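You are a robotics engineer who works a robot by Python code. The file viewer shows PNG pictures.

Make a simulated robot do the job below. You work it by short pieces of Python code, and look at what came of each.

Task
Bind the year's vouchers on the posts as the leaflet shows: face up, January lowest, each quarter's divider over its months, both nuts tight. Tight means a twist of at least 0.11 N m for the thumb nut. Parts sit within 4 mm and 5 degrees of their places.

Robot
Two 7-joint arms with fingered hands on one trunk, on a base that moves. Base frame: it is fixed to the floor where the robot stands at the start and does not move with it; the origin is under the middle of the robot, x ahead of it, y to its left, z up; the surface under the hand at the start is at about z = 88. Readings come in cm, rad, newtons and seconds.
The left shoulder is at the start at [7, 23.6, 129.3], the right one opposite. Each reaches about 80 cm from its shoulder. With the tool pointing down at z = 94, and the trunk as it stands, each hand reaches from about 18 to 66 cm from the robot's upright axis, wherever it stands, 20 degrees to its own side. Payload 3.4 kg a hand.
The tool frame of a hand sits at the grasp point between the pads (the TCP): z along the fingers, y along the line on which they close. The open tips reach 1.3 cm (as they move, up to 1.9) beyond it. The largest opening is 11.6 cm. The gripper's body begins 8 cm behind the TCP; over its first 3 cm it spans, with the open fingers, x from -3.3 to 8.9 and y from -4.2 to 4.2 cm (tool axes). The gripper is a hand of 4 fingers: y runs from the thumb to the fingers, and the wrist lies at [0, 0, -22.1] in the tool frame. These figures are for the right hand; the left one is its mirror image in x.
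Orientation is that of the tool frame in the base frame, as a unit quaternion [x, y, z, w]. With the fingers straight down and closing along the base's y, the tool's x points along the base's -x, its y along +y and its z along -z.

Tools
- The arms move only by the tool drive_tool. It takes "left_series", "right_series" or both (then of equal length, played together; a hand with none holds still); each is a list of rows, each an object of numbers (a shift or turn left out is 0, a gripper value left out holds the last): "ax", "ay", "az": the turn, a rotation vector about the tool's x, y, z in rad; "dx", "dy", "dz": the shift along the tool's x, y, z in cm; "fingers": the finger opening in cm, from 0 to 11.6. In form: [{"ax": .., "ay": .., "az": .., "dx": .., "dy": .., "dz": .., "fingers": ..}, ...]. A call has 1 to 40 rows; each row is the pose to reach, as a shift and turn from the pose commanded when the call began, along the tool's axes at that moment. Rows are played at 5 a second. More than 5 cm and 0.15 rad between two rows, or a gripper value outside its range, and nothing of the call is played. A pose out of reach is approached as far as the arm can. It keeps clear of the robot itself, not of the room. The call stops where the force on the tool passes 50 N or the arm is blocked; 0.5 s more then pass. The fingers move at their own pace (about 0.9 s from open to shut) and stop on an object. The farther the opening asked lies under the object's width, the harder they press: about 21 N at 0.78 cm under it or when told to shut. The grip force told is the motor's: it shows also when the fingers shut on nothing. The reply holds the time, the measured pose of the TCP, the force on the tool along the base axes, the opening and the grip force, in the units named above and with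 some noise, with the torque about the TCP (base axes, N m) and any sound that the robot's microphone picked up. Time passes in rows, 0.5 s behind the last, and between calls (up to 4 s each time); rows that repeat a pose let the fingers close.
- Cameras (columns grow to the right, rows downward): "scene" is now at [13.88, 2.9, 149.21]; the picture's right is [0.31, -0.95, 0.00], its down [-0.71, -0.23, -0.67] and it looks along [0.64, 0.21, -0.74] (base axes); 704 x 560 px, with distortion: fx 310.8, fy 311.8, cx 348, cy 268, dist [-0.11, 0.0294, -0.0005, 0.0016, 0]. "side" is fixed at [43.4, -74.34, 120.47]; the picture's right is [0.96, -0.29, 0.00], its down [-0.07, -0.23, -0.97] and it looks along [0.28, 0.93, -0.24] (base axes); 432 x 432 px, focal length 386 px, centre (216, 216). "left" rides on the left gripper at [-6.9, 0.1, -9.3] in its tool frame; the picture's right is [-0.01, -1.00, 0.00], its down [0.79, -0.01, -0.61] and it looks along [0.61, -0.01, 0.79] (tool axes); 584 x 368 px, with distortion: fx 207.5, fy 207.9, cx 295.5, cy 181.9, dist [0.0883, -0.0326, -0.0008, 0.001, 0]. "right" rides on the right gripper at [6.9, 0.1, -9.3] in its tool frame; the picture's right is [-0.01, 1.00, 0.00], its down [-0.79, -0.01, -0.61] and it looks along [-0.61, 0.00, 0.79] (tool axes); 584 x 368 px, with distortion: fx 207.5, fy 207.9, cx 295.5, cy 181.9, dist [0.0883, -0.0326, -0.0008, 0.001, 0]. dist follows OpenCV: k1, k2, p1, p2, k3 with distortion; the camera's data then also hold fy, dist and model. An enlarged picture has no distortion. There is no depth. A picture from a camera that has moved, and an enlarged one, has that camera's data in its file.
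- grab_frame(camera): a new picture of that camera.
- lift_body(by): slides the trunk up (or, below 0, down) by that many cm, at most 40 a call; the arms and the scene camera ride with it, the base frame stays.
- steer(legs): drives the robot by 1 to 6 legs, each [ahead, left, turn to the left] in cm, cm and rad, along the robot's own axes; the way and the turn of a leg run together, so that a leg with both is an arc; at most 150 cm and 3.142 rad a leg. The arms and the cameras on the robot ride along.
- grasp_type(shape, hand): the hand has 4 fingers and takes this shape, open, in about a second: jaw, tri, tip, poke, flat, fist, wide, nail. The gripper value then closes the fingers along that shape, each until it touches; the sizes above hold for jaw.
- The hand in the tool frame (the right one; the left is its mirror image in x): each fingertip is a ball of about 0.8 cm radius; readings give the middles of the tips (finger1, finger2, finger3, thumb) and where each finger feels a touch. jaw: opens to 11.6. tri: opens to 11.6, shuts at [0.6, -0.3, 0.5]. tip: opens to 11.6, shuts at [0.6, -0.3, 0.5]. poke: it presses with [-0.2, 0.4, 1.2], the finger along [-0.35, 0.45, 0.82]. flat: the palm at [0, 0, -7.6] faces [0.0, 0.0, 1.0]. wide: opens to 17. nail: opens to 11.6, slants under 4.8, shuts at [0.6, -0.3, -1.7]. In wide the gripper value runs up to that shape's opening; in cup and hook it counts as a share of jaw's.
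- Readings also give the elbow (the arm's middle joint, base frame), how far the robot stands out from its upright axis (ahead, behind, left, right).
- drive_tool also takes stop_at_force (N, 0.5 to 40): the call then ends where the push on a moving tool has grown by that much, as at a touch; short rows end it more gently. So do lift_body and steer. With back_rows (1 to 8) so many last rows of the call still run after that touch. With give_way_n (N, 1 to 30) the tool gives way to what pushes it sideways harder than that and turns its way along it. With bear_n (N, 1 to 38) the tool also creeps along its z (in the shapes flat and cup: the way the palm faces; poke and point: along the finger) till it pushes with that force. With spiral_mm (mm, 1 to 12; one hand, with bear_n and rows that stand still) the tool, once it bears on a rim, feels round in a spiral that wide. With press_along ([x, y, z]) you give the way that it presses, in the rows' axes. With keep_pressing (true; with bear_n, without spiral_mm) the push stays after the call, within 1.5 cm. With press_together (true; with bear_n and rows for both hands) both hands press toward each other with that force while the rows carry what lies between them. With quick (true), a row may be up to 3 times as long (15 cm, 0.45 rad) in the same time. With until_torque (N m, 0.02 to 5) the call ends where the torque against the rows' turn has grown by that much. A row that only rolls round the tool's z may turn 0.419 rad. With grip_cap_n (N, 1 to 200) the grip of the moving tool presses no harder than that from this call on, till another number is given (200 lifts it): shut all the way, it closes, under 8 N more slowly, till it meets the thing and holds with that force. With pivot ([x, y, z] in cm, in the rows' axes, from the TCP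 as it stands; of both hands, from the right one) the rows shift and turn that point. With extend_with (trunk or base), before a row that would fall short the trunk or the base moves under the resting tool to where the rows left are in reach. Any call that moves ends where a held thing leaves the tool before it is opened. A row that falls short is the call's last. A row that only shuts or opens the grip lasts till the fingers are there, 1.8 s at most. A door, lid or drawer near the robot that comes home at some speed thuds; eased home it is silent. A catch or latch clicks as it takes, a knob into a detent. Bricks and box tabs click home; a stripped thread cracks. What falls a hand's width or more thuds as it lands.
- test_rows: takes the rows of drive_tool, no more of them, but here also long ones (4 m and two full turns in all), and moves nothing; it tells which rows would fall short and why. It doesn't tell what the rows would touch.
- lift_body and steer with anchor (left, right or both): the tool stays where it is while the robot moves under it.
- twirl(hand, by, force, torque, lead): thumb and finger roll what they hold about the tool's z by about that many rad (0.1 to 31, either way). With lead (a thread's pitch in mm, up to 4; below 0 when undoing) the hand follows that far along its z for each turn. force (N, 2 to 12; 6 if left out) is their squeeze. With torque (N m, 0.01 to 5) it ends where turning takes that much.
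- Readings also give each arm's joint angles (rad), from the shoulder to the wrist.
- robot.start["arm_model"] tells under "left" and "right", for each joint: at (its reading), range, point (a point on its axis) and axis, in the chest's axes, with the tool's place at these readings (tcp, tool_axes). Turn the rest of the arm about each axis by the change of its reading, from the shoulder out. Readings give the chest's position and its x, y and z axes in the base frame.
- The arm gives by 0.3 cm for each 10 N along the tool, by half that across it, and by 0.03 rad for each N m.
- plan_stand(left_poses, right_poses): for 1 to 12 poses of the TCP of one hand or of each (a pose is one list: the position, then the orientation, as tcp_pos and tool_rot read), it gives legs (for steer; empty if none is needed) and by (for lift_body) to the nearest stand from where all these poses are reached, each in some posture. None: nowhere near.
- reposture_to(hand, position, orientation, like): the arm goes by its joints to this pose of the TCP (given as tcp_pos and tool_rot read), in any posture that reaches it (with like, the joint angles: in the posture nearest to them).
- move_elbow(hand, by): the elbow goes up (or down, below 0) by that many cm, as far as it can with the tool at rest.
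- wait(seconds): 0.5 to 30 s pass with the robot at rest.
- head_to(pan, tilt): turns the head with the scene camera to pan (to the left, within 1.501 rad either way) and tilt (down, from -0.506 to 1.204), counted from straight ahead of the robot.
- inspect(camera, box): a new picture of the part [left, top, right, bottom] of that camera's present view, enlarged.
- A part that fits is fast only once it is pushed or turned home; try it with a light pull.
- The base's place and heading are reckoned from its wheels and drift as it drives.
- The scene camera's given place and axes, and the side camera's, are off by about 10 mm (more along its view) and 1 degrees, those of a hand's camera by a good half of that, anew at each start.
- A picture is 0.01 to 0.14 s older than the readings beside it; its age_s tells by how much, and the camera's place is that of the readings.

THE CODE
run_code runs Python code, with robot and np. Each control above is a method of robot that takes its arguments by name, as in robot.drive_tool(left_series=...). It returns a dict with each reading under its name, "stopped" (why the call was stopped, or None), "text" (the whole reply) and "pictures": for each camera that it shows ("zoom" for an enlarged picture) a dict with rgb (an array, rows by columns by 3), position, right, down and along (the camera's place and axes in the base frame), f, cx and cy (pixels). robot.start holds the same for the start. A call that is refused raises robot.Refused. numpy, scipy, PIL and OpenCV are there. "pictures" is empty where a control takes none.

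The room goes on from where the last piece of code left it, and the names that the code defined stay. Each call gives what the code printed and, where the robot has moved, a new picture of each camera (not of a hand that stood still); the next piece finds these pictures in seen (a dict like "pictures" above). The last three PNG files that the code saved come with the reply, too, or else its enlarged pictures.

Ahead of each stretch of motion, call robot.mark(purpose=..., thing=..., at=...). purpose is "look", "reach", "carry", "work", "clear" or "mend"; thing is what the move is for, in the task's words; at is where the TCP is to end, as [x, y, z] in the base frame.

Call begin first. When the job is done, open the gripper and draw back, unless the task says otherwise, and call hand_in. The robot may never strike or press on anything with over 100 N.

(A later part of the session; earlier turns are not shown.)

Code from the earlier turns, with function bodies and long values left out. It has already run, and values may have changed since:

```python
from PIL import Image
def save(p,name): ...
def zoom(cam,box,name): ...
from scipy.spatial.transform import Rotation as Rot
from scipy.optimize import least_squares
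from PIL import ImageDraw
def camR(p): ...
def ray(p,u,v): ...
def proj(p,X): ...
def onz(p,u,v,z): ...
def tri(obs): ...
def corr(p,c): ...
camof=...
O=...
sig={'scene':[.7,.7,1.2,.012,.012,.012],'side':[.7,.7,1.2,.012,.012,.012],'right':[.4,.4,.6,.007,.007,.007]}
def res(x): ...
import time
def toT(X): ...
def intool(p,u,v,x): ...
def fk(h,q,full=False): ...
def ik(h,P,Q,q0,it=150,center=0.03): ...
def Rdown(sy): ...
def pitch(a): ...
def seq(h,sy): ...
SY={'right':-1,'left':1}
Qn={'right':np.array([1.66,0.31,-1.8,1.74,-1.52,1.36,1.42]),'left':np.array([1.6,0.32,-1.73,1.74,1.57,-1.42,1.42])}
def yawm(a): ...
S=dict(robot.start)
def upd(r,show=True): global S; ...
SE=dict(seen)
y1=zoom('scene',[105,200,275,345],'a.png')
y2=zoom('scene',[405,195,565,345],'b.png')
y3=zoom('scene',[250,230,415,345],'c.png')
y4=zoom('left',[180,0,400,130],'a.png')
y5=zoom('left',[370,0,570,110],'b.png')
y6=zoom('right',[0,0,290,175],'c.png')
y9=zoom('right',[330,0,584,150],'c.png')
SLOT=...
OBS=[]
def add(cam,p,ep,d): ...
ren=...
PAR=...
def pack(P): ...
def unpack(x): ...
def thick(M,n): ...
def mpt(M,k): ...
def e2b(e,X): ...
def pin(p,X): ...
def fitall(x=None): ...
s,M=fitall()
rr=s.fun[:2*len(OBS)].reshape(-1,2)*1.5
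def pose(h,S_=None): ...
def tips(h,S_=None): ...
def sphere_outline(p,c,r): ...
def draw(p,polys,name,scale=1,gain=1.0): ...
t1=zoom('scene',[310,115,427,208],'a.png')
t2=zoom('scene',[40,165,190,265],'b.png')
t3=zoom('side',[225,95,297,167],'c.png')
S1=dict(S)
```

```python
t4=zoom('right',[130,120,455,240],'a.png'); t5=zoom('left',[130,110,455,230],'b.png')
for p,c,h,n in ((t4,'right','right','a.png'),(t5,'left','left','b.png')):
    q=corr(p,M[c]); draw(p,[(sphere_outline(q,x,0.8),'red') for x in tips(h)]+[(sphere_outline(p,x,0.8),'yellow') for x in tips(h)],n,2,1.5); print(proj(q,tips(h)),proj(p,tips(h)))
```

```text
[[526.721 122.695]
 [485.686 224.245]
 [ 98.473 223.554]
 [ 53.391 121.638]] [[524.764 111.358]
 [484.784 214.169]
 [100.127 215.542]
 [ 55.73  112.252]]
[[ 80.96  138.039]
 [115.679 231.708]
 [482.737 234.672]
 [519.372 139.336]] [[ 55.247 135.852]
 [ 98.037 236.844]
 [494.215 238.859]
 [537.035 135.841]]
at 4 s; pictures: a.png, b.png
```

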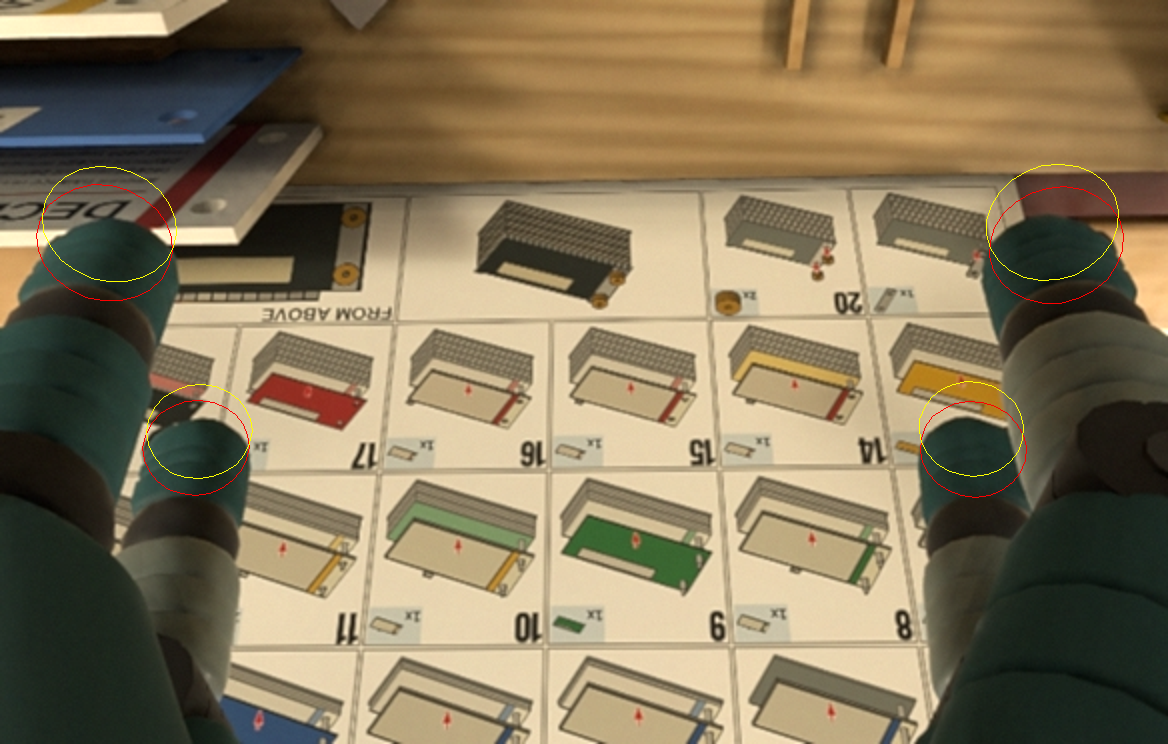

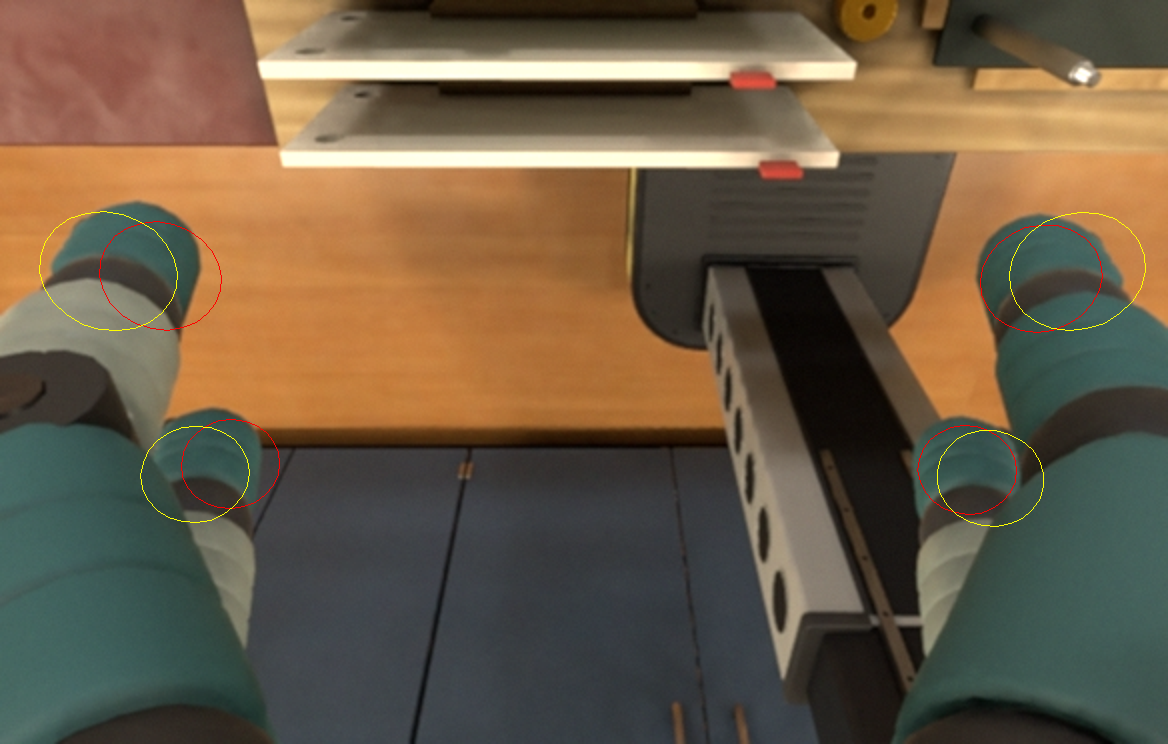

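```python
SIL=[]
def addsil(cam,p,C,d,sc=1):
    for i,l in d.items():
        for uv in l: SIL.append((cam,p,C[i],(np.array(uv,float)+.5)/sc-.5))
TR_,TL_=tips('right',S1),tips('left',S1)
addsil('right',t4,TR_,{3:[(108,221),(150,230),(172,252),(178,275)],2:[(200,420),(232,428),(247,448),(165,430)],0:[(1048,215),(1010,226),(990,248),(984,270)],1:[(972,418),(940,428),(923,452),(1005,430)]},2)
addsil('left',t5,TL_,{0:[(137,202),(175,213),(196,242),(200,268)],1:[(213,408),(245,417),(261,443)],2:[(962,417),(930,428),(915,455)],3:[(1040,214),(1003,225),(981,252),(977,275)]},2)
addsil('scene',t1,TR_,{0:[(125,389),(101,365),(152,365)],3:[(577,388),(550,362),(602,362)]})
addsil('scene',t2,TL_,{0:[(188,327),(218,305)],1:[(128,420),(158,398)],2:[(572,419),(548,410)],3:[(612,327),(590,319)]})
addsil('side',t3,TR_,{0:[(125,521),(154,497),(98,495)],1:[(234,518),(263,492),(206,492)],2:[(527,562),(498,535)],3:[(412,563),(380,533)]},1.5)
OBS[:]=[o for o in OBS if not (o[3]=='MAR.BRf' and o[2]==1)]
PAR['rt']=([0.78],[.05]); PAR['cov']=([0.14,.35],[.2,.3]); PAR['e1']=([58.57,23.25,0.232,0],[9,9,1,.1])
_mpt=mpt
def mpt(M,k):
    X=_mpt(M,k)
    if k[:3]=='COV': X=X+np.array([0,M['cov'][0]*(1 if k[5]=='L' else -1),M['cov'][1]*(k[4]=='T')])
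    return X
def b2e(e,X): return yawm(-e[2])@(X-np.array([e[0],e[1],e[3]]))
def fitall(x=None):
    x0,sg=pack(PAR)
    def rs(x):
        M=unpack(x); cc={}; r=[]; r2=[]
        for cam,p,ep,k,uv in OBS:
            if id(p) not in cc: cc[id(p)]=corr(p,M[cam])
            r.append((pin(cc[id(p)],e2b(M['e%d'%ep],mpt(M,k)))-uv)/1.5)
        for cam,p,C,uv in SIL:
            if id(p) not in cc: cc[id(p)]=corr(p,M[cam])
            if cam=='side': C=e2b(M['e0'],b2e(M['e1'],C))
            o,d=ray(cc[id(p)],*uv); r2.append((np.linalg.norm(np.cross(C-o,d))-M['rt'])/0.05)
        return np.r_[np.concatenate(r),r2,(x-x0)/sg]
    s=least_squares(rs,x0 if x is None else x,loss='soft_l1'); return s,unpack(s.x)
s,M=fitall(); print(s.cost,len(OBS))
sd=unpack(np.sqrt(np.diag(np.linalg.inv(s.jac.T@s.jac))))
for k,v in M.items(): print(k,np.round(v,3),'' if k[0]=='d' else np.round(sd[k],3))
rr=s.fun[:2*len(OBS)].reshape(-1,2)*1.5
print([(o[0],o[3],np.round(e,1)) for o,e in zip(OBS,rr) if np.linalg.norm(e)>3.5])
print(np.round(s.fun[2*len(OBS):2*len(OBS)+len(SIL)]*.05,2))
```

```text
84.17834991340327 171
e0 [58.151 22.846  0.233 -0.   ] [0.073 0.048 0.002 0.001]
e1 [57.803 23.031  0.236  0.109] [0.048 0.048 0.002 0.051]
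L 22.068 0.039
W 9.919 0.042
ho 1.508 0.027
hs 6.635 0.032
tm 0.561 0.024
td 0.252 0.062
tc 0.396 0.05
u0 -3.179 0.069
pi 3.294 0.013
vL 30.48 0.052
vR -27.544 0.051
zb 89.071 0.094
zt 89.528 0.094
zp 99.758 0.078
bl [  1.625 -20.729   1.826] [0.045 0.051 0.027]
nut1 [ 0.649  5.568 90.391] [0.047 0.05  0.107]
bar [ 12.914 -19.242  -0.889  89.513] [0.085 0.06  0.011 0.132]
scene [ 1.208  0.762 -0.473 -0.006  0.009  0.006] [0.097 0.087 0.048 0.001 0.001 0.001]
side [-0.746  0.086 -0.596 -0.007  0.006 -0.011] [0.248 0.223 0.198 0.002 0.003 0.003]
left [ 0.08   0.423 -0.78   0.01  -0.001 -0.004] [0.04  0.052 0.056 0.003 0.002 0.002]
right [ 0.087 -0.658 -0.053 -0.003 -0.005 -0.004] [0.04  0.045 0.05  0.002 0.002 0.001]
dNOV [-0.061  0.006] 
dOCT [ 0.008 -0.041] 
dFEB [ 0.044 -0.042] 
dQ2 [ 0.004 -0.006] 
dCOV [0.038 0.027] 
dAUG [0.016 0.003] 
dMAY [ 0.005 -0.01 ] 
dAPR [-0.023  0.061] 
dQ3 [-0.034  0.126] 
dMAR [-0.005 -0.008] 
dJUN [-0.027  0.018] 
dQ4 [-0.003  0.075] 
dJUL [0.021 0.03 ] 
dJAN [ 0.012 -0.124] 
dSEP [0.007 0.015] 
dQ1 [-0.007  0.106] 
dDEC [-0.     0.045] 
rt 0.779 0.019
cov [0.197 0.321] [0.06  0.098]
[('side', 'MAR.BLf', array([-1. , -3.4]))]
[-0.12 -0.04  0.    0.03  0.01  0.01 -0.02  0.06 -0.03  0.01  0.02  0.02  0.05 -0.01 -0.05  0.07  0.05  0.07  0.01 -0.01  0.02  0.02 -0.02 -0.02 -0.    0.01
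 -0.07 -0.03  0.    0.03 -0.08 -0.07 -0.   -0.13 -0.01 -0.04  0.    0.   -0.05 -0.01  0.05 -0.02  0.09  0.06 -0.04  0.07 -0.05  0.02 -0.03  0.1   0.07  0.03
 -0.06 -0.05]
at 4 s; pictures: none, as the robot has not moved
```

```python
E=M['e1'].copy(); ZO=E[3]; E[3]=0; RE=yawm(E[2])
def T2B(X): return RE@np.array(X,float)+np.array([E[0],E[1],0])
def B2T(X): return (np.array(X,float)-np.array([E[0],E[1],0]))@RE
def cam(p,name): return corr(p,M[name])
def onplane(p,u,v,P,n):
    o,d=ray(p,u,v); return o+d*((P-o)@n)/(d@n)
ZB=M['zb']+ZO; ZT=M['zt']+ZO; ZP=M['zp']+ZO; print(ZB,ZT,ZP)
def slot_u(n): return M['u0']+SLOT[n][1]*M['pi']+M['d'+n][0]+M['d'+n][1]*.9
TAB={}
for p,d in ((y1,dict(NOV=((450,446),(489,446)),OCT=((433,381),(472,381)),FEB=((202,324),(239,324)),AUG=((436,162),(468,162)),MAY=((369,116),(399,116)),APR=((357,71),(388,71)))),(y2,dict(MAR=((318,438),(356,438)),JUN=((374,316),(409,316)),JUL=((367,210),(400,210)),JAN=((190,164),(220,164)),SEP=((387,116),(418,116)),DEC=((430,33),(458,33))))):
    for n,uv in d.items():
        X=[B2T(onplane(cam(p,'scene'),*q,T2B([slot_u(n)-.15,0,0]),RE[:,0])) for q in uv]
        TAB[n]=M['v'+SLOT[n][0]]-(X[0][1]+X[1][1])/2; print(n,'s %.2f w %.2f top %.2f u %.2f'%(TAB[n],X[0][1]-X[1][1],X[0][2]-ZB-M['W'],slot_u(n)))
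t,R=pose('right',S1)
for uv in ((478,105),(560,222),(573,318),(577,362),(262,103),(163,232),(137,316),(125,364)):
    print(uv,(onplane(cam(t1,'scene'),*uv,t+R[:,0]*1.9,R[:,0])-t)@R)
for h in ('left','right'): print(h,B2T(pose(h)[0]))
print('chest',B2T(S['chest position']))
cs=cam(SE['scene'],'scene')
print('leaflet',B2T(onz(cs,370,226,ZB)))
```

```text
89.17912635425364 89.63632816831819 99.8662818340401
NOV s 19.66 w 1.76 top 0.94 u -3.23
OCT s 18.17 w 1.82 top 1.04 u 0.09
FEB s 6.12 w 1.77 top 1.02 u 3.41
AUG s 15.16 w 1.70 top 1.10 u 13.31
MAY s 10.70 w 1.64 top 1.15 u 16.58
APR s 9.20 w 1.74 top 1.20 u 19.91
MAR s 7.64 w 1.84 top 0.93 u -3.19
JUN s 12.12 w 1.80 top 1.07 u 3.40
JUL s 13.63 w 1.81 top 1.07 u 10.04
JAN s 4.54 w 1.67 top 1.27 u 13.19
SEP s 16.58 w 1.80 top 1.17 u 16.60
DEC s 21.11 w 1.72 top 1.13 u 23.21
(478, 105) [ 1.9   -2.734 -7.653]
(560, 222) [ 1.9   -5.364 -4.225]
(573, 318) [ 1.9   -6.23  -1.078]
(577, 362) [ 1.9   -6.601  0.481]
(262, 103) [ 1.9    2.775 -7.712]
(163, 232) [ 1.9    5.397 -3.928]
(137, 316) [ 1.9    6.213 -1.17 ]
(125, 364) [1.9   6.631 0.525]
left [  0.132  18.163 119.79 ]
right [ 18.919 -15.612 113.36 ]
chest [-37.306  -9.729 129.35 ]
leaflet [ 25.88  -17.808  89.179]
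at 4 s; pictures: none, as the robot has not moved
```

```python
L_,W_,HO,HS=22.07,9.93,1.51,6.62
GR=dict(JAN=(7.3,14.3),FEB=(7,14),MAR=(7,14),Q1=(7,14),APR=(6.5,13.5),MAY=(7.6,14.7),JUN=(9.1,16.2),Q2=(9.1,16.2),JUL=(14.9,7.9),AUG=(15,8),SEP=(15,8),Q3=(15,8),OCT=(15,8),NOV=(15.5,8.5),DEC=(15.5,8.5),Q4=(15.5,8.5),COV=(15.5,8.5))
ORDER=['JAN','FEB','MAR','Q1','APR','MAY','JUN','Q2','JUL','AUG','SEP','Q3','OCT','NOV','DEC','Q4','COV']
NAME=dict(JAN='January voucher',FEB='February voucher',MAR='March voucher',APR='April voucher',MAY='May voucher',JUN='June voucher',JUL='July voucher',AUG='August voucher',SEP='September voucher',OCT='October voucher',NOV='November voucher',DEC='December voucher',Q1="first quarter's divider",Q2="second quarter's divider",Q3="third quarter's divider",Q4="fourth quarter's divider",COV='cover')
def poseT(h):
    t,R=pose(h); return B2T(t),RE.T@R
def hands(n): return ('right','left') if SLOT[n][0]=='R' else ('left','right')
def ease(t,a,b):
    x=np.clip((t-a)/max(b-a,1e-9),0,1); return (1-np.cos(np.pi*x))/2
def track(h,segs,ts):
    p0,R0=poseT(h); f0=FING[h]; out=[]
    for t in ts:
        p=p0.copy();R=R0.copy();f=f0; lp,lR,lf=p0,R0,f0
        for (P,Q,F,a,b) in segs:
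            w=ease(t,a,b)
            if P is not None: P=np.array(P,float); p=p+w*(P-lp); lp=P
            if Q is not None: R=Rot.from_rotvec(w*Rot.from_matrix(Q@lR.T).as_rotvec()).as_matrix()@R; lR=Q
            if F is not None: f=f+w*(F-lf); lf=F
        out.append((p,R,f))
    return out
FING={'left':11.6,'right':11.6}
def mkrows(h,tr,usef=True):
    p0,R0=poseT(h); rows=[]
    for p,R,f in tr:
        d=(p-p0)@R0; a=Rot.from_matrix(R0.T@R).as_rotvec()
        r=dict(dx=d[0],dy=d[1],dz=d[2],ax=a[0],ay=a[1],az=a[2])
        if usef: r['fingers']=float(np.clip(f,0,11.6))
        rows.append({k:round(float(v),4) for k,v in r.items()})
    return rows
def plan(specs,N=2,vmax=4.0,wmax=0.135):
    while True:
        ts=np.linspace(0,1,N+1); trs={h:track(h,sg,ts) for h,sg in specs.items()}; ok=True
        for tr in trs.values():
            for a,b in zip(tr[:-1],tr[1:]):
                if np.linalg.norm(a[0]-b[0])>vmax or Rot.from_matrix(a[1].T@b[1]).magnitude()>wmax: ok=False
        if ok or N>=40: break
        N+=1
    return {h:tr[1:] for h,tr in trs.items()}
def brief():
    o='t %.1f stopped %s'%(S['t'],S.get('stopped'))
    for h in ('left','right'):
        p,R=poseT(h); o+='\n %s T%s F%s gap %.2f grip %.1f q%s'%(h[0],np.round(p,2),np.round(np.array(S[h+'_ft_force'])@RE,1),S[h+'_finger_gap'],S[h+'_finger_force'],np.round(S[h+'_joint angles'],2))
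    keys=('t:','left_tcp','left_tool','left_ft','left_wrist','left_finger_','left_shape','left_fingertips','left_joint','left_elbow','right_tcp','right_tool','right_ft','right_wrist','right_finger_','right_shape','right_fingertips','right_joint','right_elbow','trunk travel','robot x','stands out','chest','head pan')
    ex=[l for l in S['text'].split('\n') if l and not l.startswith(keys)]
    print(o+('\n '+' | '.join(ex) if ex else ''))
def go(N=2,vmax=4.0,wmax=0.135,test=False,hold=0,quiet=False,**kw):
    specs={h:kw.pop(h) for h in ('left','right') if h in kw}
    trs=plan(specs,N,vmax,wmax)
    args={h+'_series':mkrows(h,tr+[tr[-1]]*hold,any(s[2] is not None for s in specs[h])) for h,tr in trs.items()}
    if test:
        r=robot.test_rows(**args); print(len(list(args.values())[0]),'rows:',r['text']); return r
    r=upd(robot.drive_tool(**args,**kw),False)
    for h,tr in trs.items(): FING[h]=tr[-1][2]
    if not quiet:
        brief(); print(' rows',len(list(args.values())[0]),'err',{h:(np.round(poseT(h)[0]-tr[-1][0],2),round(Rot.from_matrix(poseT(h)[1].T@tr[-1][1]).magnitude(),3)) for h,tr in trs.items()})
    return r
def mark(purpose,thing,P): robot.mark(purpose=purpose,thing=thing,at=[round(float(x),1) for x in T2B(P)])
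DPT=0.8
def dims(n): return (L_+.33,W_+.33) if n=='COV' else (L_,W_)
def pickpose(n):
    pk=hands(n)[0]; return np.array([slot_u(n),M['v'+SLOT[n][0]]-GR[n][0],ZB+dims(n)[1]-DPT+.5]),Rdown(SY[pk])
def handover(n,psi=15,tau=30):
    pk,pl=hands(n); sg=1 if pl=='right' else -1
    Rc=yawm(sg*np.radians(psi))@pitch(-np.radians(90-tau)); c=np.array([5.5,-9.5+sg*3,109.])
    give=(c+Rc@np.array([dims(n)[1]/2-DPT+.5,L_/2-GR[n][0],0]),Rc@pitch(np.pi/2)@Rdown(SY[pk]))
    take=(c+Rc@np.array([0,L_/2-GR[n][1],0.0]),Rc@Rdown(SY[pl]))
    return c,Rc,give,take
def chestT(): return B2T(S['chest position']),RE.T@np.array(S['chest axes']).T
def ikT(h,P,Q,q0=None,**k):
    c,Rc=chestT(); return ik(h,(np.array(P)-c)@Rc,Rc.T@Q,Qn[h] if q0 is None else q0,**k)
def fkT(h,q):
    c,Rc=chestT(); p,R,pts,_=fk(h,q,True); return Rc@p+c,Rc@R,pts@Rc.T+c
for n in ORDER:
    pk,pl=hands(n); c,Rc,gv,tk=handover(n); pp=pickpose(n)
    o=[ikT(pk,*pp,it=60),ikT(pk,pp[0]+[0,0,12],pp[1],it=60),ikT(pk,*gv,it=60),ikT(pl,*tk,it=60),ikT(pl,tk[0]-5*tk[1][:,2],tk[1],it=60)]
    print(n,pk,['%.1f/%.2f'%(x[1],x[3]) for x in o])
c,Rc,gv,tk=handover('JAN')
Pw=np.array([-1,2,116.]); Rw=Rot.from_rotvec(0.4*Rot.from_matrix(tk[1]@Rdown(1).T).as_rotvec()).as_matrix()@Rdown(1)
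qw=ikT('left',Pw,Rw)[0]; q0=np.array(S['left_joint angles']); print(qw)
for w in np.linspace(0,1,7):
    p,R,pts=fkT('left',q0+(qw-q0)*w); print(np.round(p,1),np.round(R[:,2],2),np.round(pts[3]))
```

```text
JAN right ['0.0/0.64', '0.0/0.46', '0.0/0.24', '0.0/0.29', '0.0/0.14']
FEB left ['0.0/0.52', '0.0/0.35', '0.0/0.24', '0.0/0.11', '0.0/0.03']
MAR right ['0.0/0.21', '0.0/0.17', '0.0/0.24', '0.0/0.29', '0.0/0.14']
Q1 right ['0.0/0.64', '0.0/0.46', '0.0/0.24', '0.0/0.29', '0.0/0.14']
APR left ['0.0/0.60', '0.0/0.40', '0.0/0.24', '0.0/0.12', '0.0/0.04']
MAY left ['0.0/0.61', '0.0/0.41', '0.0/0.24', '0.0/0.09', '0.0/0.01']
JUN right ['0.0/0.49', '0.0/0.41', '0.0/0.27', '0.0/0.34', '0.0/0.20']
Q2 left ['0.0/0.62', '0.0/0.38', '0.0/0.23', '0.0/0.05', '1.3/0.00']
JUL right ['0.0/0.64', '0.0/0.41', '0.0/0.30', '0.0/0.15', '0.9/0.00']
AUG left ['0.0/0.61', '0.0/0.43', '0.0/0.19', '0.0/0.25', '0.0/0.18']
SEP right ['0.0/0.64', '0.0/0.44', '0.0/0.30', '0.0/0.15', '0.7/0.00']
Q3 left ['0.0/0.58', '0.0/0.41', '0.0/0.19', '0.0/0.25', '0.0/0.18']
OCT left ['0.0/0.33', '0.0/0.29', '0.0/0.19', '0.0/0.25', '0.0/0.18']
NOV left ['0.0/0.20', '0.0/0.15', '0.0/0.19', '0.0/0.24', '0.0/0.16']
DEC right ['0.0/0.62', '0.0/0.43', '0.0/0.30', '0.0/0.16', '0.0/0.00']
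Q4 right ['0.0/0.64', '0.0/0.39', '0.0/0.30', '0.0/0.16', '0.0/0.00']
COV left ['0.0/0.61', '0.0/0.42', '0.0/0.18', '0.0/0.24', '0.0/0.16']
[ 1.949  0.941 -1.625  2.497  1.492 -1.469  1.486]
[ -0.2  18.1 119.8] [-0. -0. -1.] [-24.  37. 143.]
[ -0.8  21.6 118.9] [ 0.09 -0.08 -0.99] [-28.  39. 139.]
[ -0.6  20.4 117.1] [ 0.15 -0.19 -0.97] [-29.  41. 133.]
[  0.1  15.4 116.1] [ 0.19 -0.28 -0.94] [-26.  41. 129.]
[  0.3   9.  116.2] [ 0.22 -0.3  -0.93] [-21.  40. 128.]
[ -0.4   3.9 116.4] [ 0.28 -0.23 -0.93] [-16.  37. 130.]
[ -1.   2. 116.] [ 0.4  -0.07 -0.91] [-13.  34. 136.]
at 4 s; pictures: none, as the robot has not moved
```

```python
HP={}
def handover(n,par=None):
    pk,pl=hands(n); cu,cv,cz,psi,tau=par if par is not None else HP[(pl,GR[n][1]>11)]
    Rc=yawm(np.radians(psi))@pitch(-np.radians(90-tau)); c=np.array([cu,cv,cz])
    give=(c+Rc@np.array([dims(n)[1]/2-DPT+.5,L_/2-GR[n][0],0]),Rc@pitch(np.pi/2)@Rdown(SY[pk]))
    take=(c+Rc@np.array([0,L_/2-GR[n][1],0.0]),Rc@Rdown(SY[pl]))
    return c,Rc,give,take
t0=time.time()
for n in ('JAN','MAY','SEP','OCT'):
    pk,pl=hands(n); sg=1 if pl=='right' else -1; out=[]
    for cu in (7,10):
      for dv in (0,5):
        for psi in (0,15):
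          for tau in (27,35):
            par=(cu,-9.5+sg*dv+(GR[n][1]-11)*0.5,108.5,sg*psi,tau); c,Rc,gv,tk=handover(n,par)
            o=[ikT(pk,*gv,it=40),ikT(pk,gv[0]-3*gv[1][:,2],gv[1],it=40),ikT(pl,*tk,it=40),ikT(pl,tk[0]-4*tk[1][:,2],tk[1],it=40)]
            out.append((round(min(x[3]-x[1] for x in o),2),par,np.round([x[3] for x in o],2)))
    out.sort(key=lambda x:-x[0]); print(n,pl)
    for x in out[:4]: print('  ',x)
print(time.time()-t0)
```

```text
JAN left
   (np.float64(0.16), (7, -12.85, 108.5, -15, 27), array([0.24, 0.16, 0.34, 0.21]))
   (np.float64(0.05), (7, -12.85, 108.5, 0, 27), array([0.15, 0.05, 0.25, 0.2 ]))
   (np.float64(-0.53), (7, -7.85, 108.5, -15, 27), array([0.18, 0.08, 0.19, 0.06]))
   (np.float64(-1.33), (10, -12.85, 108.5, -15, 27), array([0.1 , 0.04, 0.41, 0.28]))
MAY right
   (np.float64(0.1), (7, -2.6500000000000004, 108.5, 0, 27), array([0.16, 0.1 , 0.36, 0.3 ]))
   (np.float64(0.09), (7, -7.65, 108.5, 0, 27), array([0.16, 0.09, 0.28, 0.18]))
   (np.float64(0.09), (7, -2.6500000000000004, 108.5, 15, 27), array([0.24, 0.18, 0.09, 0.17]))
   (np.float64(0.07), (10, -2.6500000000000004, 108.5, 15, 27), array([0.19, 0.12, 0.07, 0.13]))
SEP left
   (np.float64(0.16), (7, -16.0, 108.5, -15, 27), array([0.29, 0.23, 0.29, 0.16]))
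   (np.float64(0.16), (10, -16.0, 108.5, -15, 27), array([0.23, 0.16, 0.37, 0.23]))
   (np.float64(0.14), (7, -16.0, 108.5, 0, 27), array([0.21, 0.14, 0.25, 0.2 ]))
   (np.float64(0.12), (7, -11.0, 108.5, 0, 27), array([0.2 , 0.12, 0.25, 0.15]))
OCT right
   (np.float64(0.13), (7, -6.0, 108.5, 15, 27), array([0.2 , 0.13, 0.17, 0.25]))
   (np.float64(0.07), (7, -11.0, 108.5, 15, 27), array([0.17, 0.07, 0.07, 0.09]))
   (np.float64(0.05), (7, -6.0, 108.5, 0, 27), array([0.13, 0.05, 0.27, 0.22]))
   (np.float64(-0.51), (10, -6.0, 108.5, 15, 27), array([0.11, 0.  , 0.14, 0.21]))
10.80490779876709
at 4 s; pictures: none, as the robot has not moved
```

```python
HP={('left',True):(6.5,-13,108.5,-12,26),('left',False):(7,-15,108.5,-12,27),('right',True):(6.5,-3.5,108.5,8,25),('right',False):(6.5,-6,108.5,8,25)}
n='JAN'; c,Rc,gv,tk=handover(n)
Pw=np.array([2,0,116.]); Rw=Rot.from_rotvec(0.35*Rot.from_matrix(tk[1]@Rdown(1).T).as_rotvec()).as_matrix()@Rdown(1)
qw=ikT('left',Pw,Rw)[0]; print(qw)
P,Q=pickpose(n)
mark('reach',NAME[n],P+[0,0,3])
go(right=[(P+[0,0,6],Q,1.2,0,.85),(P+[0,0,3],None,None,.6,1)])
mark('reach',NAME[n],Pw)
r=upd(robot.reposture_to(hand='left',position=list(T2B(Pw)),orientation=list(Rot.from_matrix(RE@Rw).as_quat()),like=list(qw)),False); brief()
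print(S['right_fingertips'],S['chest position'])
```

```text
[ 1.953  0.81  -1.662  2.336  1.503 -1.456  1.481]
t 9.5 stopped None
 l T[  0.16  18.06 119.67] F[0.2 0.6 0.7] gap 11.56 grip 0.0 q[-0.25  2.08  0.52  2.13  2.11 -1.49  2.3 ]
 r T[ 12.9  -34.78 101.94] F[ 0.   0.6 -0.4] gap 1.22 grip 0.1 q[ 1.3   0.87 -1.37  1.62 -1.74  1.57  0.72]
 right joints allow a turn about the tool's z of: [2.269, -3.665]
 rows 22 err {'right': (array([-0.29,  0.07,  0.13]), 0.007)}
t 13.5 stopped None
 l T[  2.    -0.04 116.1 ] F[ 0.1  0.9 -0.2] gap 11.56 grip 0.0 q[ 1.91  0.82 -1.61  2.34  1.5  -1.49  1.48]
 r T[ 13.05 -34.85 101.91] F[-0.3 -0.7  0.2] gap 1.22 grip 0.0 q[ 1.31  0.87 -1.37  1.62 -1.74  1.57  0.72]
[[1.86, 1.37, 0.53], [-1.99, 1.44, 0.46], [-1.87, -1.38, 0.41], [1.88, -1.4, 0.53]] [23.74, 4.6, 129.26]
at 14 s; pictures: scene, right, left, side
```

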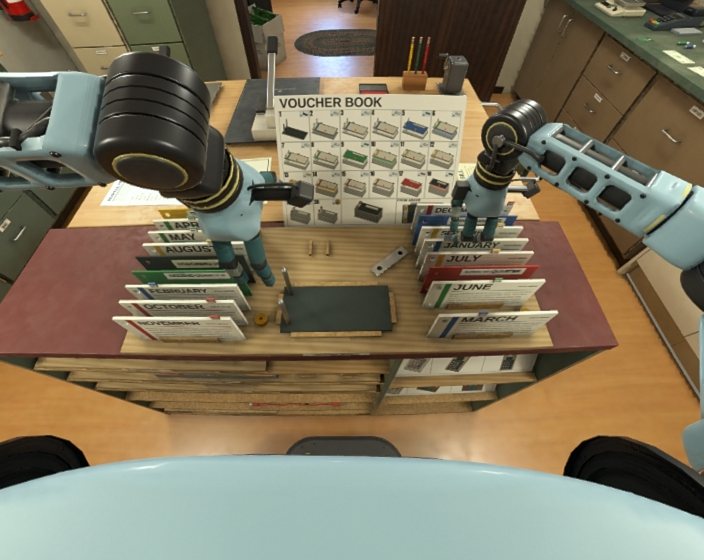

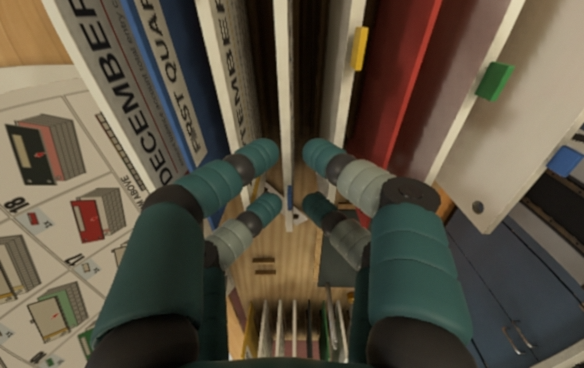

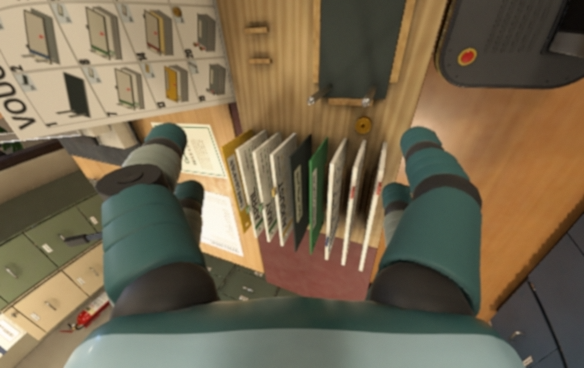

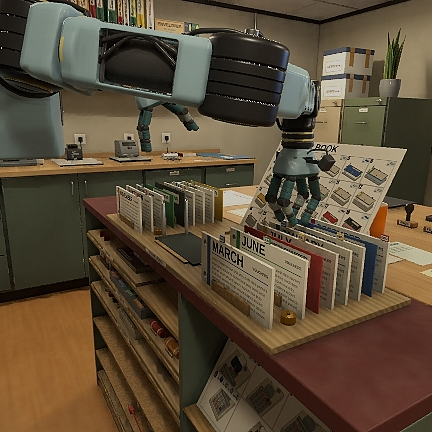

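```python
def cardpolys(c,Rc,n,th=None):
    L,W=dims(n); th=th if th is not None else thick(M,n); out=[]
    for z in (th/2,-th/2): out.append([c+Rc@np.array([b*W/2,a*L/2,z]) for a,b in ((1,1),(1,-1),(-1,-1),(-1,1),(1,1))])
    for b in (1,-1): out.append([c+Rc@np.array([b*HS/2+.66*np.cos(t),L_/2-HO+.66*np.sin(t),th/2]) for t in np.linspace(0,2*np.pi,17)])
    return out
def dense(pl,k=8): pl=np.array(pl); return np.vstack([a+(b-a)*w for a,b in zip(pl[:-1],pl[1:]) for w in np.arange(k)/k]+[pl[-1]])
def ppoly(p,pl):
    X=np.array([T2B(x) for x in dense(pl)]); c=(X-p['position'])@camR(p); ok=(c[:,2]>1)&(np.hypot(c[:,0],c[:,1])<1.7*c[:,2])
    return proj(p,X[ok]) if ok.sum()>1 else np.zeros((2,2))
def rackpose(n): return np.array([slot_u(n),M['v'+SLOT[n][0]]-L_/2,ZB+dims(n)[1]/2]),pitch(-np.pi/2)
def postpolys(): return [[np.array([u+.27*np.cos(t),.27*np.sin(t),ZP]) for t in np.linspace(0,2*np.pi,9)] for u in (0,HS)]+[[np.array([a,b,ZT]) for a,b in ((-1.82,1.63),(8.44,1.63),(8.44,-20.73),(-1.82,-20.73),(-1.82,1.63))]]
g=robot.grab_frame(camera='right'); print(list(g.keys()), g['text'][:300])
z=zoom('right',[200,60,400,250],'a.png'); q=cam(z,'right')
draw(q,[(ppoly(q,pl),'red') for m in ('JAN','JUL','SEP') for pl in cardpolys(*rackpose(m),m)[:2]]+[(sphere_outline(q,x,.78),'yellow') for x in tips('right')],'a.png',2,1.3)
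z=zoom('left',[240,50,420,190],'b.png'); q=cam(z,'left')
draw(q,[(ppoly(q,pl),'red') for pl in postpolys()+[x for m in ('NOV','FEB','AUG') for x in cardpolys(*rackpose(m),m)[:1]]],'b.png',1.5,1.3)
z=zoom('side',[255,165,335,245],'c.png')
```

```text
['stopped', 'text', 'taken', 'pictures'] taken
at 14 s; pictures: a.png, b.png, c.png
```

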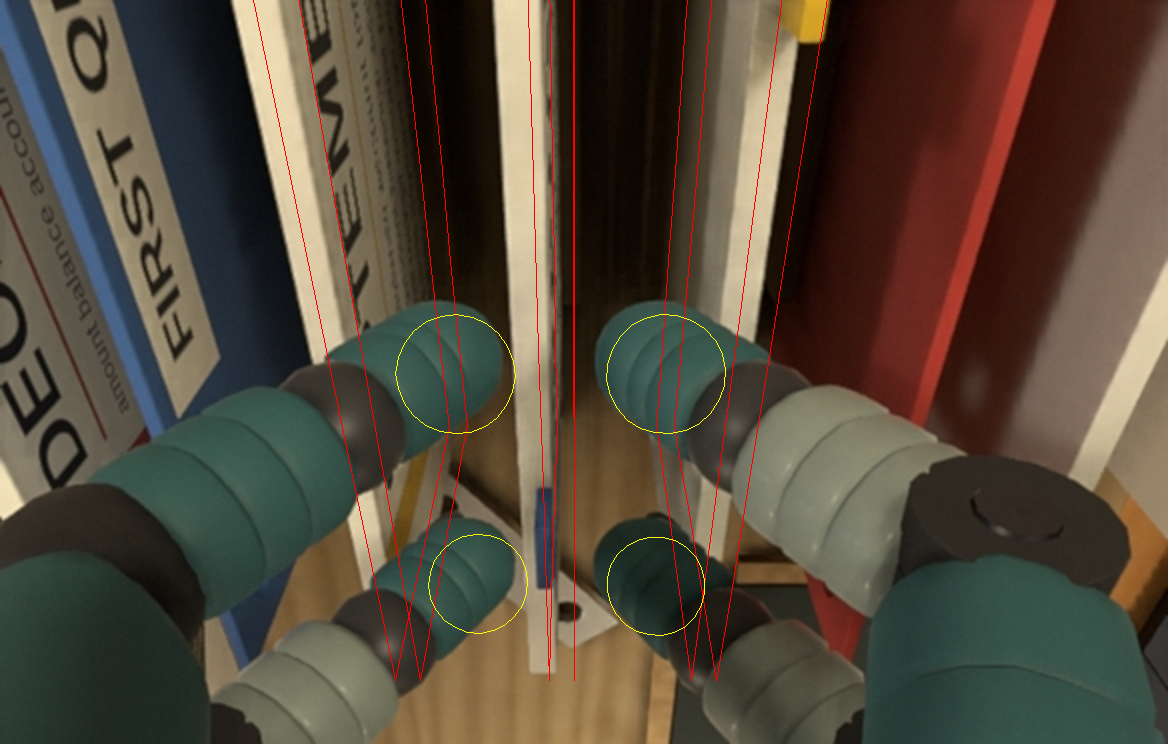

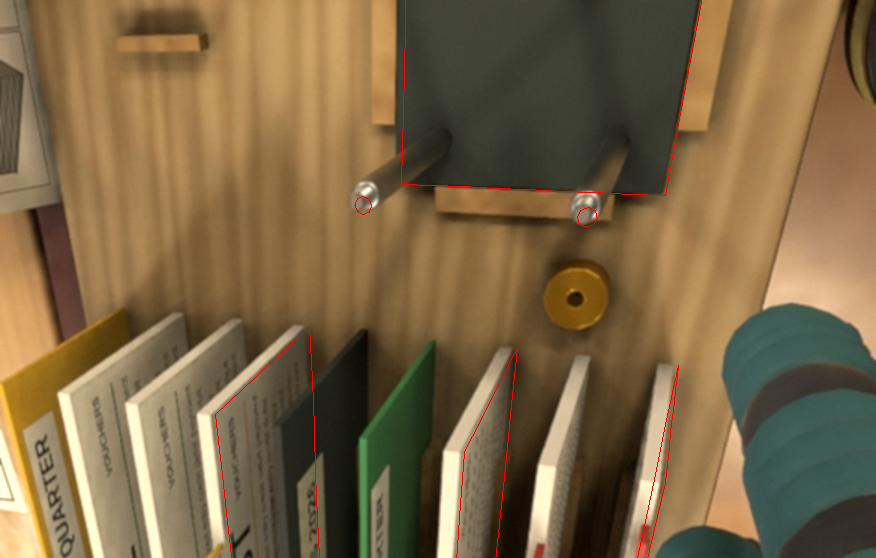

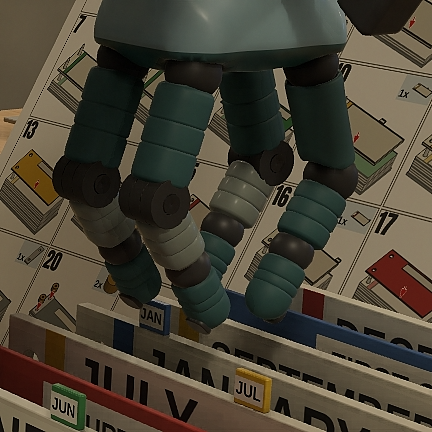

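```python
zR2=zoom('right',[200,60,400,250],'a.png'); zL2=zoom('left',[240,50,420,190],'b.png')
def sc(d,k): return {a:tuple((np.array(b)+.5)/k-.5) for a,b in d.items()}
add('right',zR2,1,sc({'JAN.TLb':(530,672),'JAN.TLf':(556,672)},2))
add('left',zL2,1,sc({'p2t':(362,202),'p1t':(586,213),'bNL':(667,195),'bFL':(396,184),'nut1':(576,298),'FEB.TRf':(460,452),'FEB.TRb':(442,451),'OCT.TRf':(558,466),'OCT.TRb':(538,463),'AUG.TRf':(214,415),'AUG.TRb':(197,413),'MAY.TRf':(139,404),'MAY.TRb':(124,402),'APR.TRf':(71,394),'APR.TRb':(58,392),'Q2.TRf':(368,440)},1.5))
addsil('right',zR2,tips('right'),{3:[(440,300),(480,315),(501,352)],0:[(657,299),(615,318),(595,357)],2:[(466,518),(500,532),(515,562)],1:[(645,518),(610,533),(594,563)]},2)
LIN=[('right',zR2,'JAN.TLb','JAN.TRb',(247.7,0)),('right',zR2,'JAN.TLf','JAN.TRf',(272.7,0)),('right',zR2,'SEP.TLb','SEP.TRb',(115.7,0)),('right',zR2,'JUL.TLf','JUL.TRf',(394,50))]
def fitall(x=None):
    x0,sg=pack(PAR)
    def rs(x):
        M=unpack(x); cc={}; r=[]; r2=[]
        def C_(cam,p):
            if id(p) not in cc: cc[id(p)]=corr(p,M[cam])
            return cc[id(p)]
        for cam,p,ep,k,uv in OBS: r.append((pin(C_(cam,p),e2b(M['e%d'%ep],mpt(M,k)))-uv)/1.5)
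        for cam,p,C,uv in SIL:
            if cam=='side': C=e2b(M['e0'],b2e(M['e1'],C))
            o,d=ray(C_(cam,p),*uv); r2.append((np.linalg.norm(np.cross(C-o,d))-M['rt'])/0.07)
        for cam,p,a,b,uv in LIN:
            o,d=ray(C_(cam,p),*uv); A,B=e2b(M['e1'],mpt(M,a)),e2b(M['e1'],mpt(M,b)); nn=np.cross(d,B-A); r2.append((A-o)@nn/np.linalg.norm(nn)/0.04)
        return np.r_[np.concatenate(r),r2,(x-x0)/sg]
    s=least_squares(rs,x0 if x is None else x,loss='soft_l1'); return s,unpack(s.x)
s,M2=fitall(s.x); print(s.cost,len(OBS))
for k,v in M2.items():
    if k[0]!='d' or k=='dJAN': print(k,np.round(v,3),np.round(v-M[k],3))
rr=s.fun[:2*len(OBS)].reshape(-1,2)*1.5
print([(o[0],o[3],np.round(e,1)) for o,e in zip(OBS,rr) if np.linalg.norm(e)>3.5]); print(np.round(rr[-18:],1).tolist())
print(np.round(s.fun[2*len(OBS):2*len(OBS)+len(SIL)+4]*.07,2))
t,R=pose('right'); print((zR2['position']-t)@R, R.T@camR(zR2))
t,R=pose('left'); print((zL2['position']-t)@R, R.T@camR(zL2))
```

```text
110.26138602624425 189
e0 [58.218 22.864  0.237 -0.   ] [0.067 0.018 0.004 0.   ]
e1 [57.875 22.961  0.24   0.063] [ 0.072 -0.07   0.004 -0.046]
L 22.06 -0.008
W 9.928 0.009
ho 1.504 -0.004
hs 6.635 0.0
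tm 0.583 0.022
td 0.252 -0.0
tc 0.397 0.001
u0 -3.154 0.025
pi 3.299 0.006
vL 30.512 0.032
vR -27.527 0.017
zb 89.141 0.07
zt 89.622 0.095
zp 99.819 0.062
bl [  1.632 -20.72    1.835] [0.007 0.009 0.009]
nut1 [ 0.673  5.578 90.453] [0.023 0.011 0.062]
bar [ 12.973 -19.227  -0.889  89.559] [ 0.059  0.014 -0.     0.046]
scene [ 1.409  0.713 -0.448 -0.005  0.006  0.002] [ 0.2   -0.049  0.025  0.001 -0.003 -0.003]
side [-0.26   0.109 -0.308 -0.005  0.002 -0.013] [ 0.486  0.023  0.288  0.001 -0.005 -0.002]
left [ 0.04   0.435 -0.772  0.011  0.003 -0.005] [-0.04   0.012  0.008  0.     0.004 -0.002]
right [ 0.159 -0.542 -0.035 -0.005 -0.004 -0.007] [ 0.072  0.116  0.018 -0.002  0.001 -0.004]
dJAN [ 0.015 -0.072] [0.004 0.051]
rt 0.768 -0.011
cov [0.209 0.319] [ 0.012 -0.002]
[('right', 'JAN.TLf', array([0.2, 4.5]))]
[[1.2, 1.0], [1.4, 1.0], [-1.7, 1.1], [-1.4, 1.4], [-2.6, -0.2], [1.4, -0.4], [0.5, 0.8], [0.8, -0.2], [2.0, -1.1], [-0.2, 0.0], [1.5, 0.3], [-1.3, -0.2], [1.3, -0.2], [0.7, 0.0], [2.5, 0.1], [0.4, -0.1], [1.4, 0.1], [0.5, -1.3]]
[-0.27 -0.1   0.04  0.14 -0.15 -0.04  0.03 -0.11 -0.14 -0.11 -0.07 -0.03 -0.05 -0.14 -0.14  0.05  0.03  0.07  0.03  0.02  0.02  0.03  0.01 -0.   -0.    0.
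 -0.05 -0.02  0.01  0.03 -0.16 -0.06  0.02 -0.25  0.04 -0.02  0.02  0.01 -0.02  0.01  0.05 -0.06  0.08  0.03 -0.04  0.09 -0.06  0.01 -0.02  0.1   0.06  0.
 -0.06 -0.09  0.06 -0.02 -0.08  0.08  0.08  0.1   0.12  0.02 -0.08  0.18  0.18  0.16  0.04 -0.03 -0.03 -0.01]
[ 6.972  0.105 -9.339] [[-0.011 -0.794 -0.608]
 [ 1.    -0.008 -0.007]
 [ 0.    -0.608  0.794]]
[-6.822  0.089 -9.215] [[-0.009  0.796  0.605]
 [-1.    -0.007 -0.005]
 [ 0.001 -0.606  0.796]]
at 14 s; pictures: a.png, b.png
```

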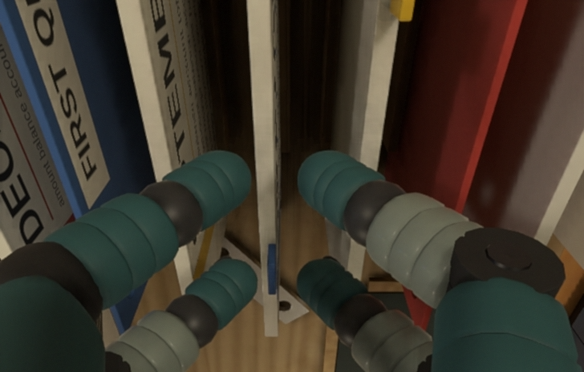

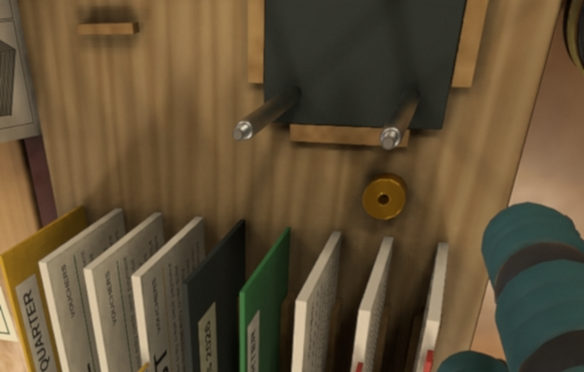

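```python
def setM(Mn):
    global M,E,ZO,RE,ZB,ZT,ZP
    M=Mn; E=M['e1'].copy(); ZO=E[3]; E[3]=0; RE=yawm(E[2]); ZB=M['zb']+ZO; ZT=M['zt']+ZO; ZP=M['zp']+ZO
setM(M2)
MT={}
for h in ('left','right'):
    ps=[];Rs=[]
    for p,S_ in ((robot.start['pictures'][h],robot.start),(SE[h],S1),(seen[h],S)):
        t,R=pose(h,S_); ps.append((p['position']-t)@R); Rs.append(R.T@camR(p))
    print(h,np.array(ps)); MT[h]=(np.mean(ps,0),Rot.from_matrix(Rs).mean().as_matrix())
def fresh(hs=('left','right'),k=2):
    for h in hs:
        ts=[];Rs=[]
        for i in range(k):
            p=robot.grab_frame(camera=h)['pictures'][h]; R=camR(p)@MT[h][1].T; ts.append(p['position']-R@MT[h][0]); Rs.append(R)
        S[h+'_tcp_pos']=np.mean(ts,0); S[h+'_tool_rot']=Rot.from_matrix(Rs).mean().as_quat()
    return np.array(ts)
print(fresh(k=4), poseT('right')[0])
n='JAN'; P,Q=pickpose(n); P[0]+=0.05; print(P)
mark('reach',NAME[n],P)
go(right=[(P+[0,0,1.2],Q,None,0,.55),(P,None,None,.35,1)],N=4,stop_at_force=8)
if S['stopped'] is None:
    r=upd(robot.drive_tool(right_series=[dict(fingers=0)],grip_cap_n=15),False); FING['right']=0; brief(); print(S['right_fingertips'])
```

```text
left [[-6.79   0.164 -9.32 ]
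 [-6.801  0.053 -9.182]
 [-6.822  0.089 -9.215]]
right [[ 6.849  0.258 -9.267]
 [ 6.829  0.265 -9.475]
 [ 6.972  0.105 -9.339]]
[[ 78.792  -7.851 101.893]
 [ 78.792  -7.851 101.893]
 [ 78.792  -7.851 101.893]
 [ 78.792  -7.851 101.893]] [ 12.982 -34.905 101.893]
[ 13.343 -34.827  98.834]
t 15.3 stopped None
 l T[  1.94   0.05 116.1 ] F[-0.  -0.2 -0.6] gap 11.56 grip 0.0 q[ 1.91  0.82 -1.61  2.34  1.5  -1.49  1.48]
 r T[ 13.33 -34.81  98.87] F[ 0.  -0.4  0.8] gap 1.22 grip 0.2 q[ 1.26  0.85 -1.4   1.58 -1.78  1.51  0.7 ]
 right joints allow a turn about the tool's z of: [2.269, -3.665]
 rows 4 err {'right': (array([-0.01,  0.01,  0.04]), 0.002)}
t 16.7 stopped None
 l T[  1.94   0.04 116.11] F[ 0.7  0.2 -0.2] gap 11.56 grip 0.0 q[ 1.91  0.82 -1.61  2.34  1.5  -1.49  1.48]
 r T[ 13.32 -34.82  98.85] F[ 0.6 -0.5  0.9] gap 0.19 grip 15.2 q[ 1.26  0.85 -1.4   1.58 -1.78  1.51  0.7 ]
 left_mean force: [-0.18, -0.07, -0.09] | right_mean force: [0.02, -0.37, 0.05] | right_touch: [[1.94, 0.43, 0.42], [-1.88, 0.3, 0.44], [-1.9, -0.28, 0.37], [1.86, -0.22, 0.38]] | right joints allow a turn about the tool's z of: [2.269, -3.665]
[[1.93, 0.91, 0.4], [-1.93, 0.76, 0.43], [-1.86, -0.85, 0.44], [1.89, -0.78, 0.35]]
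at 17 s; pictures: scene, right, side
```

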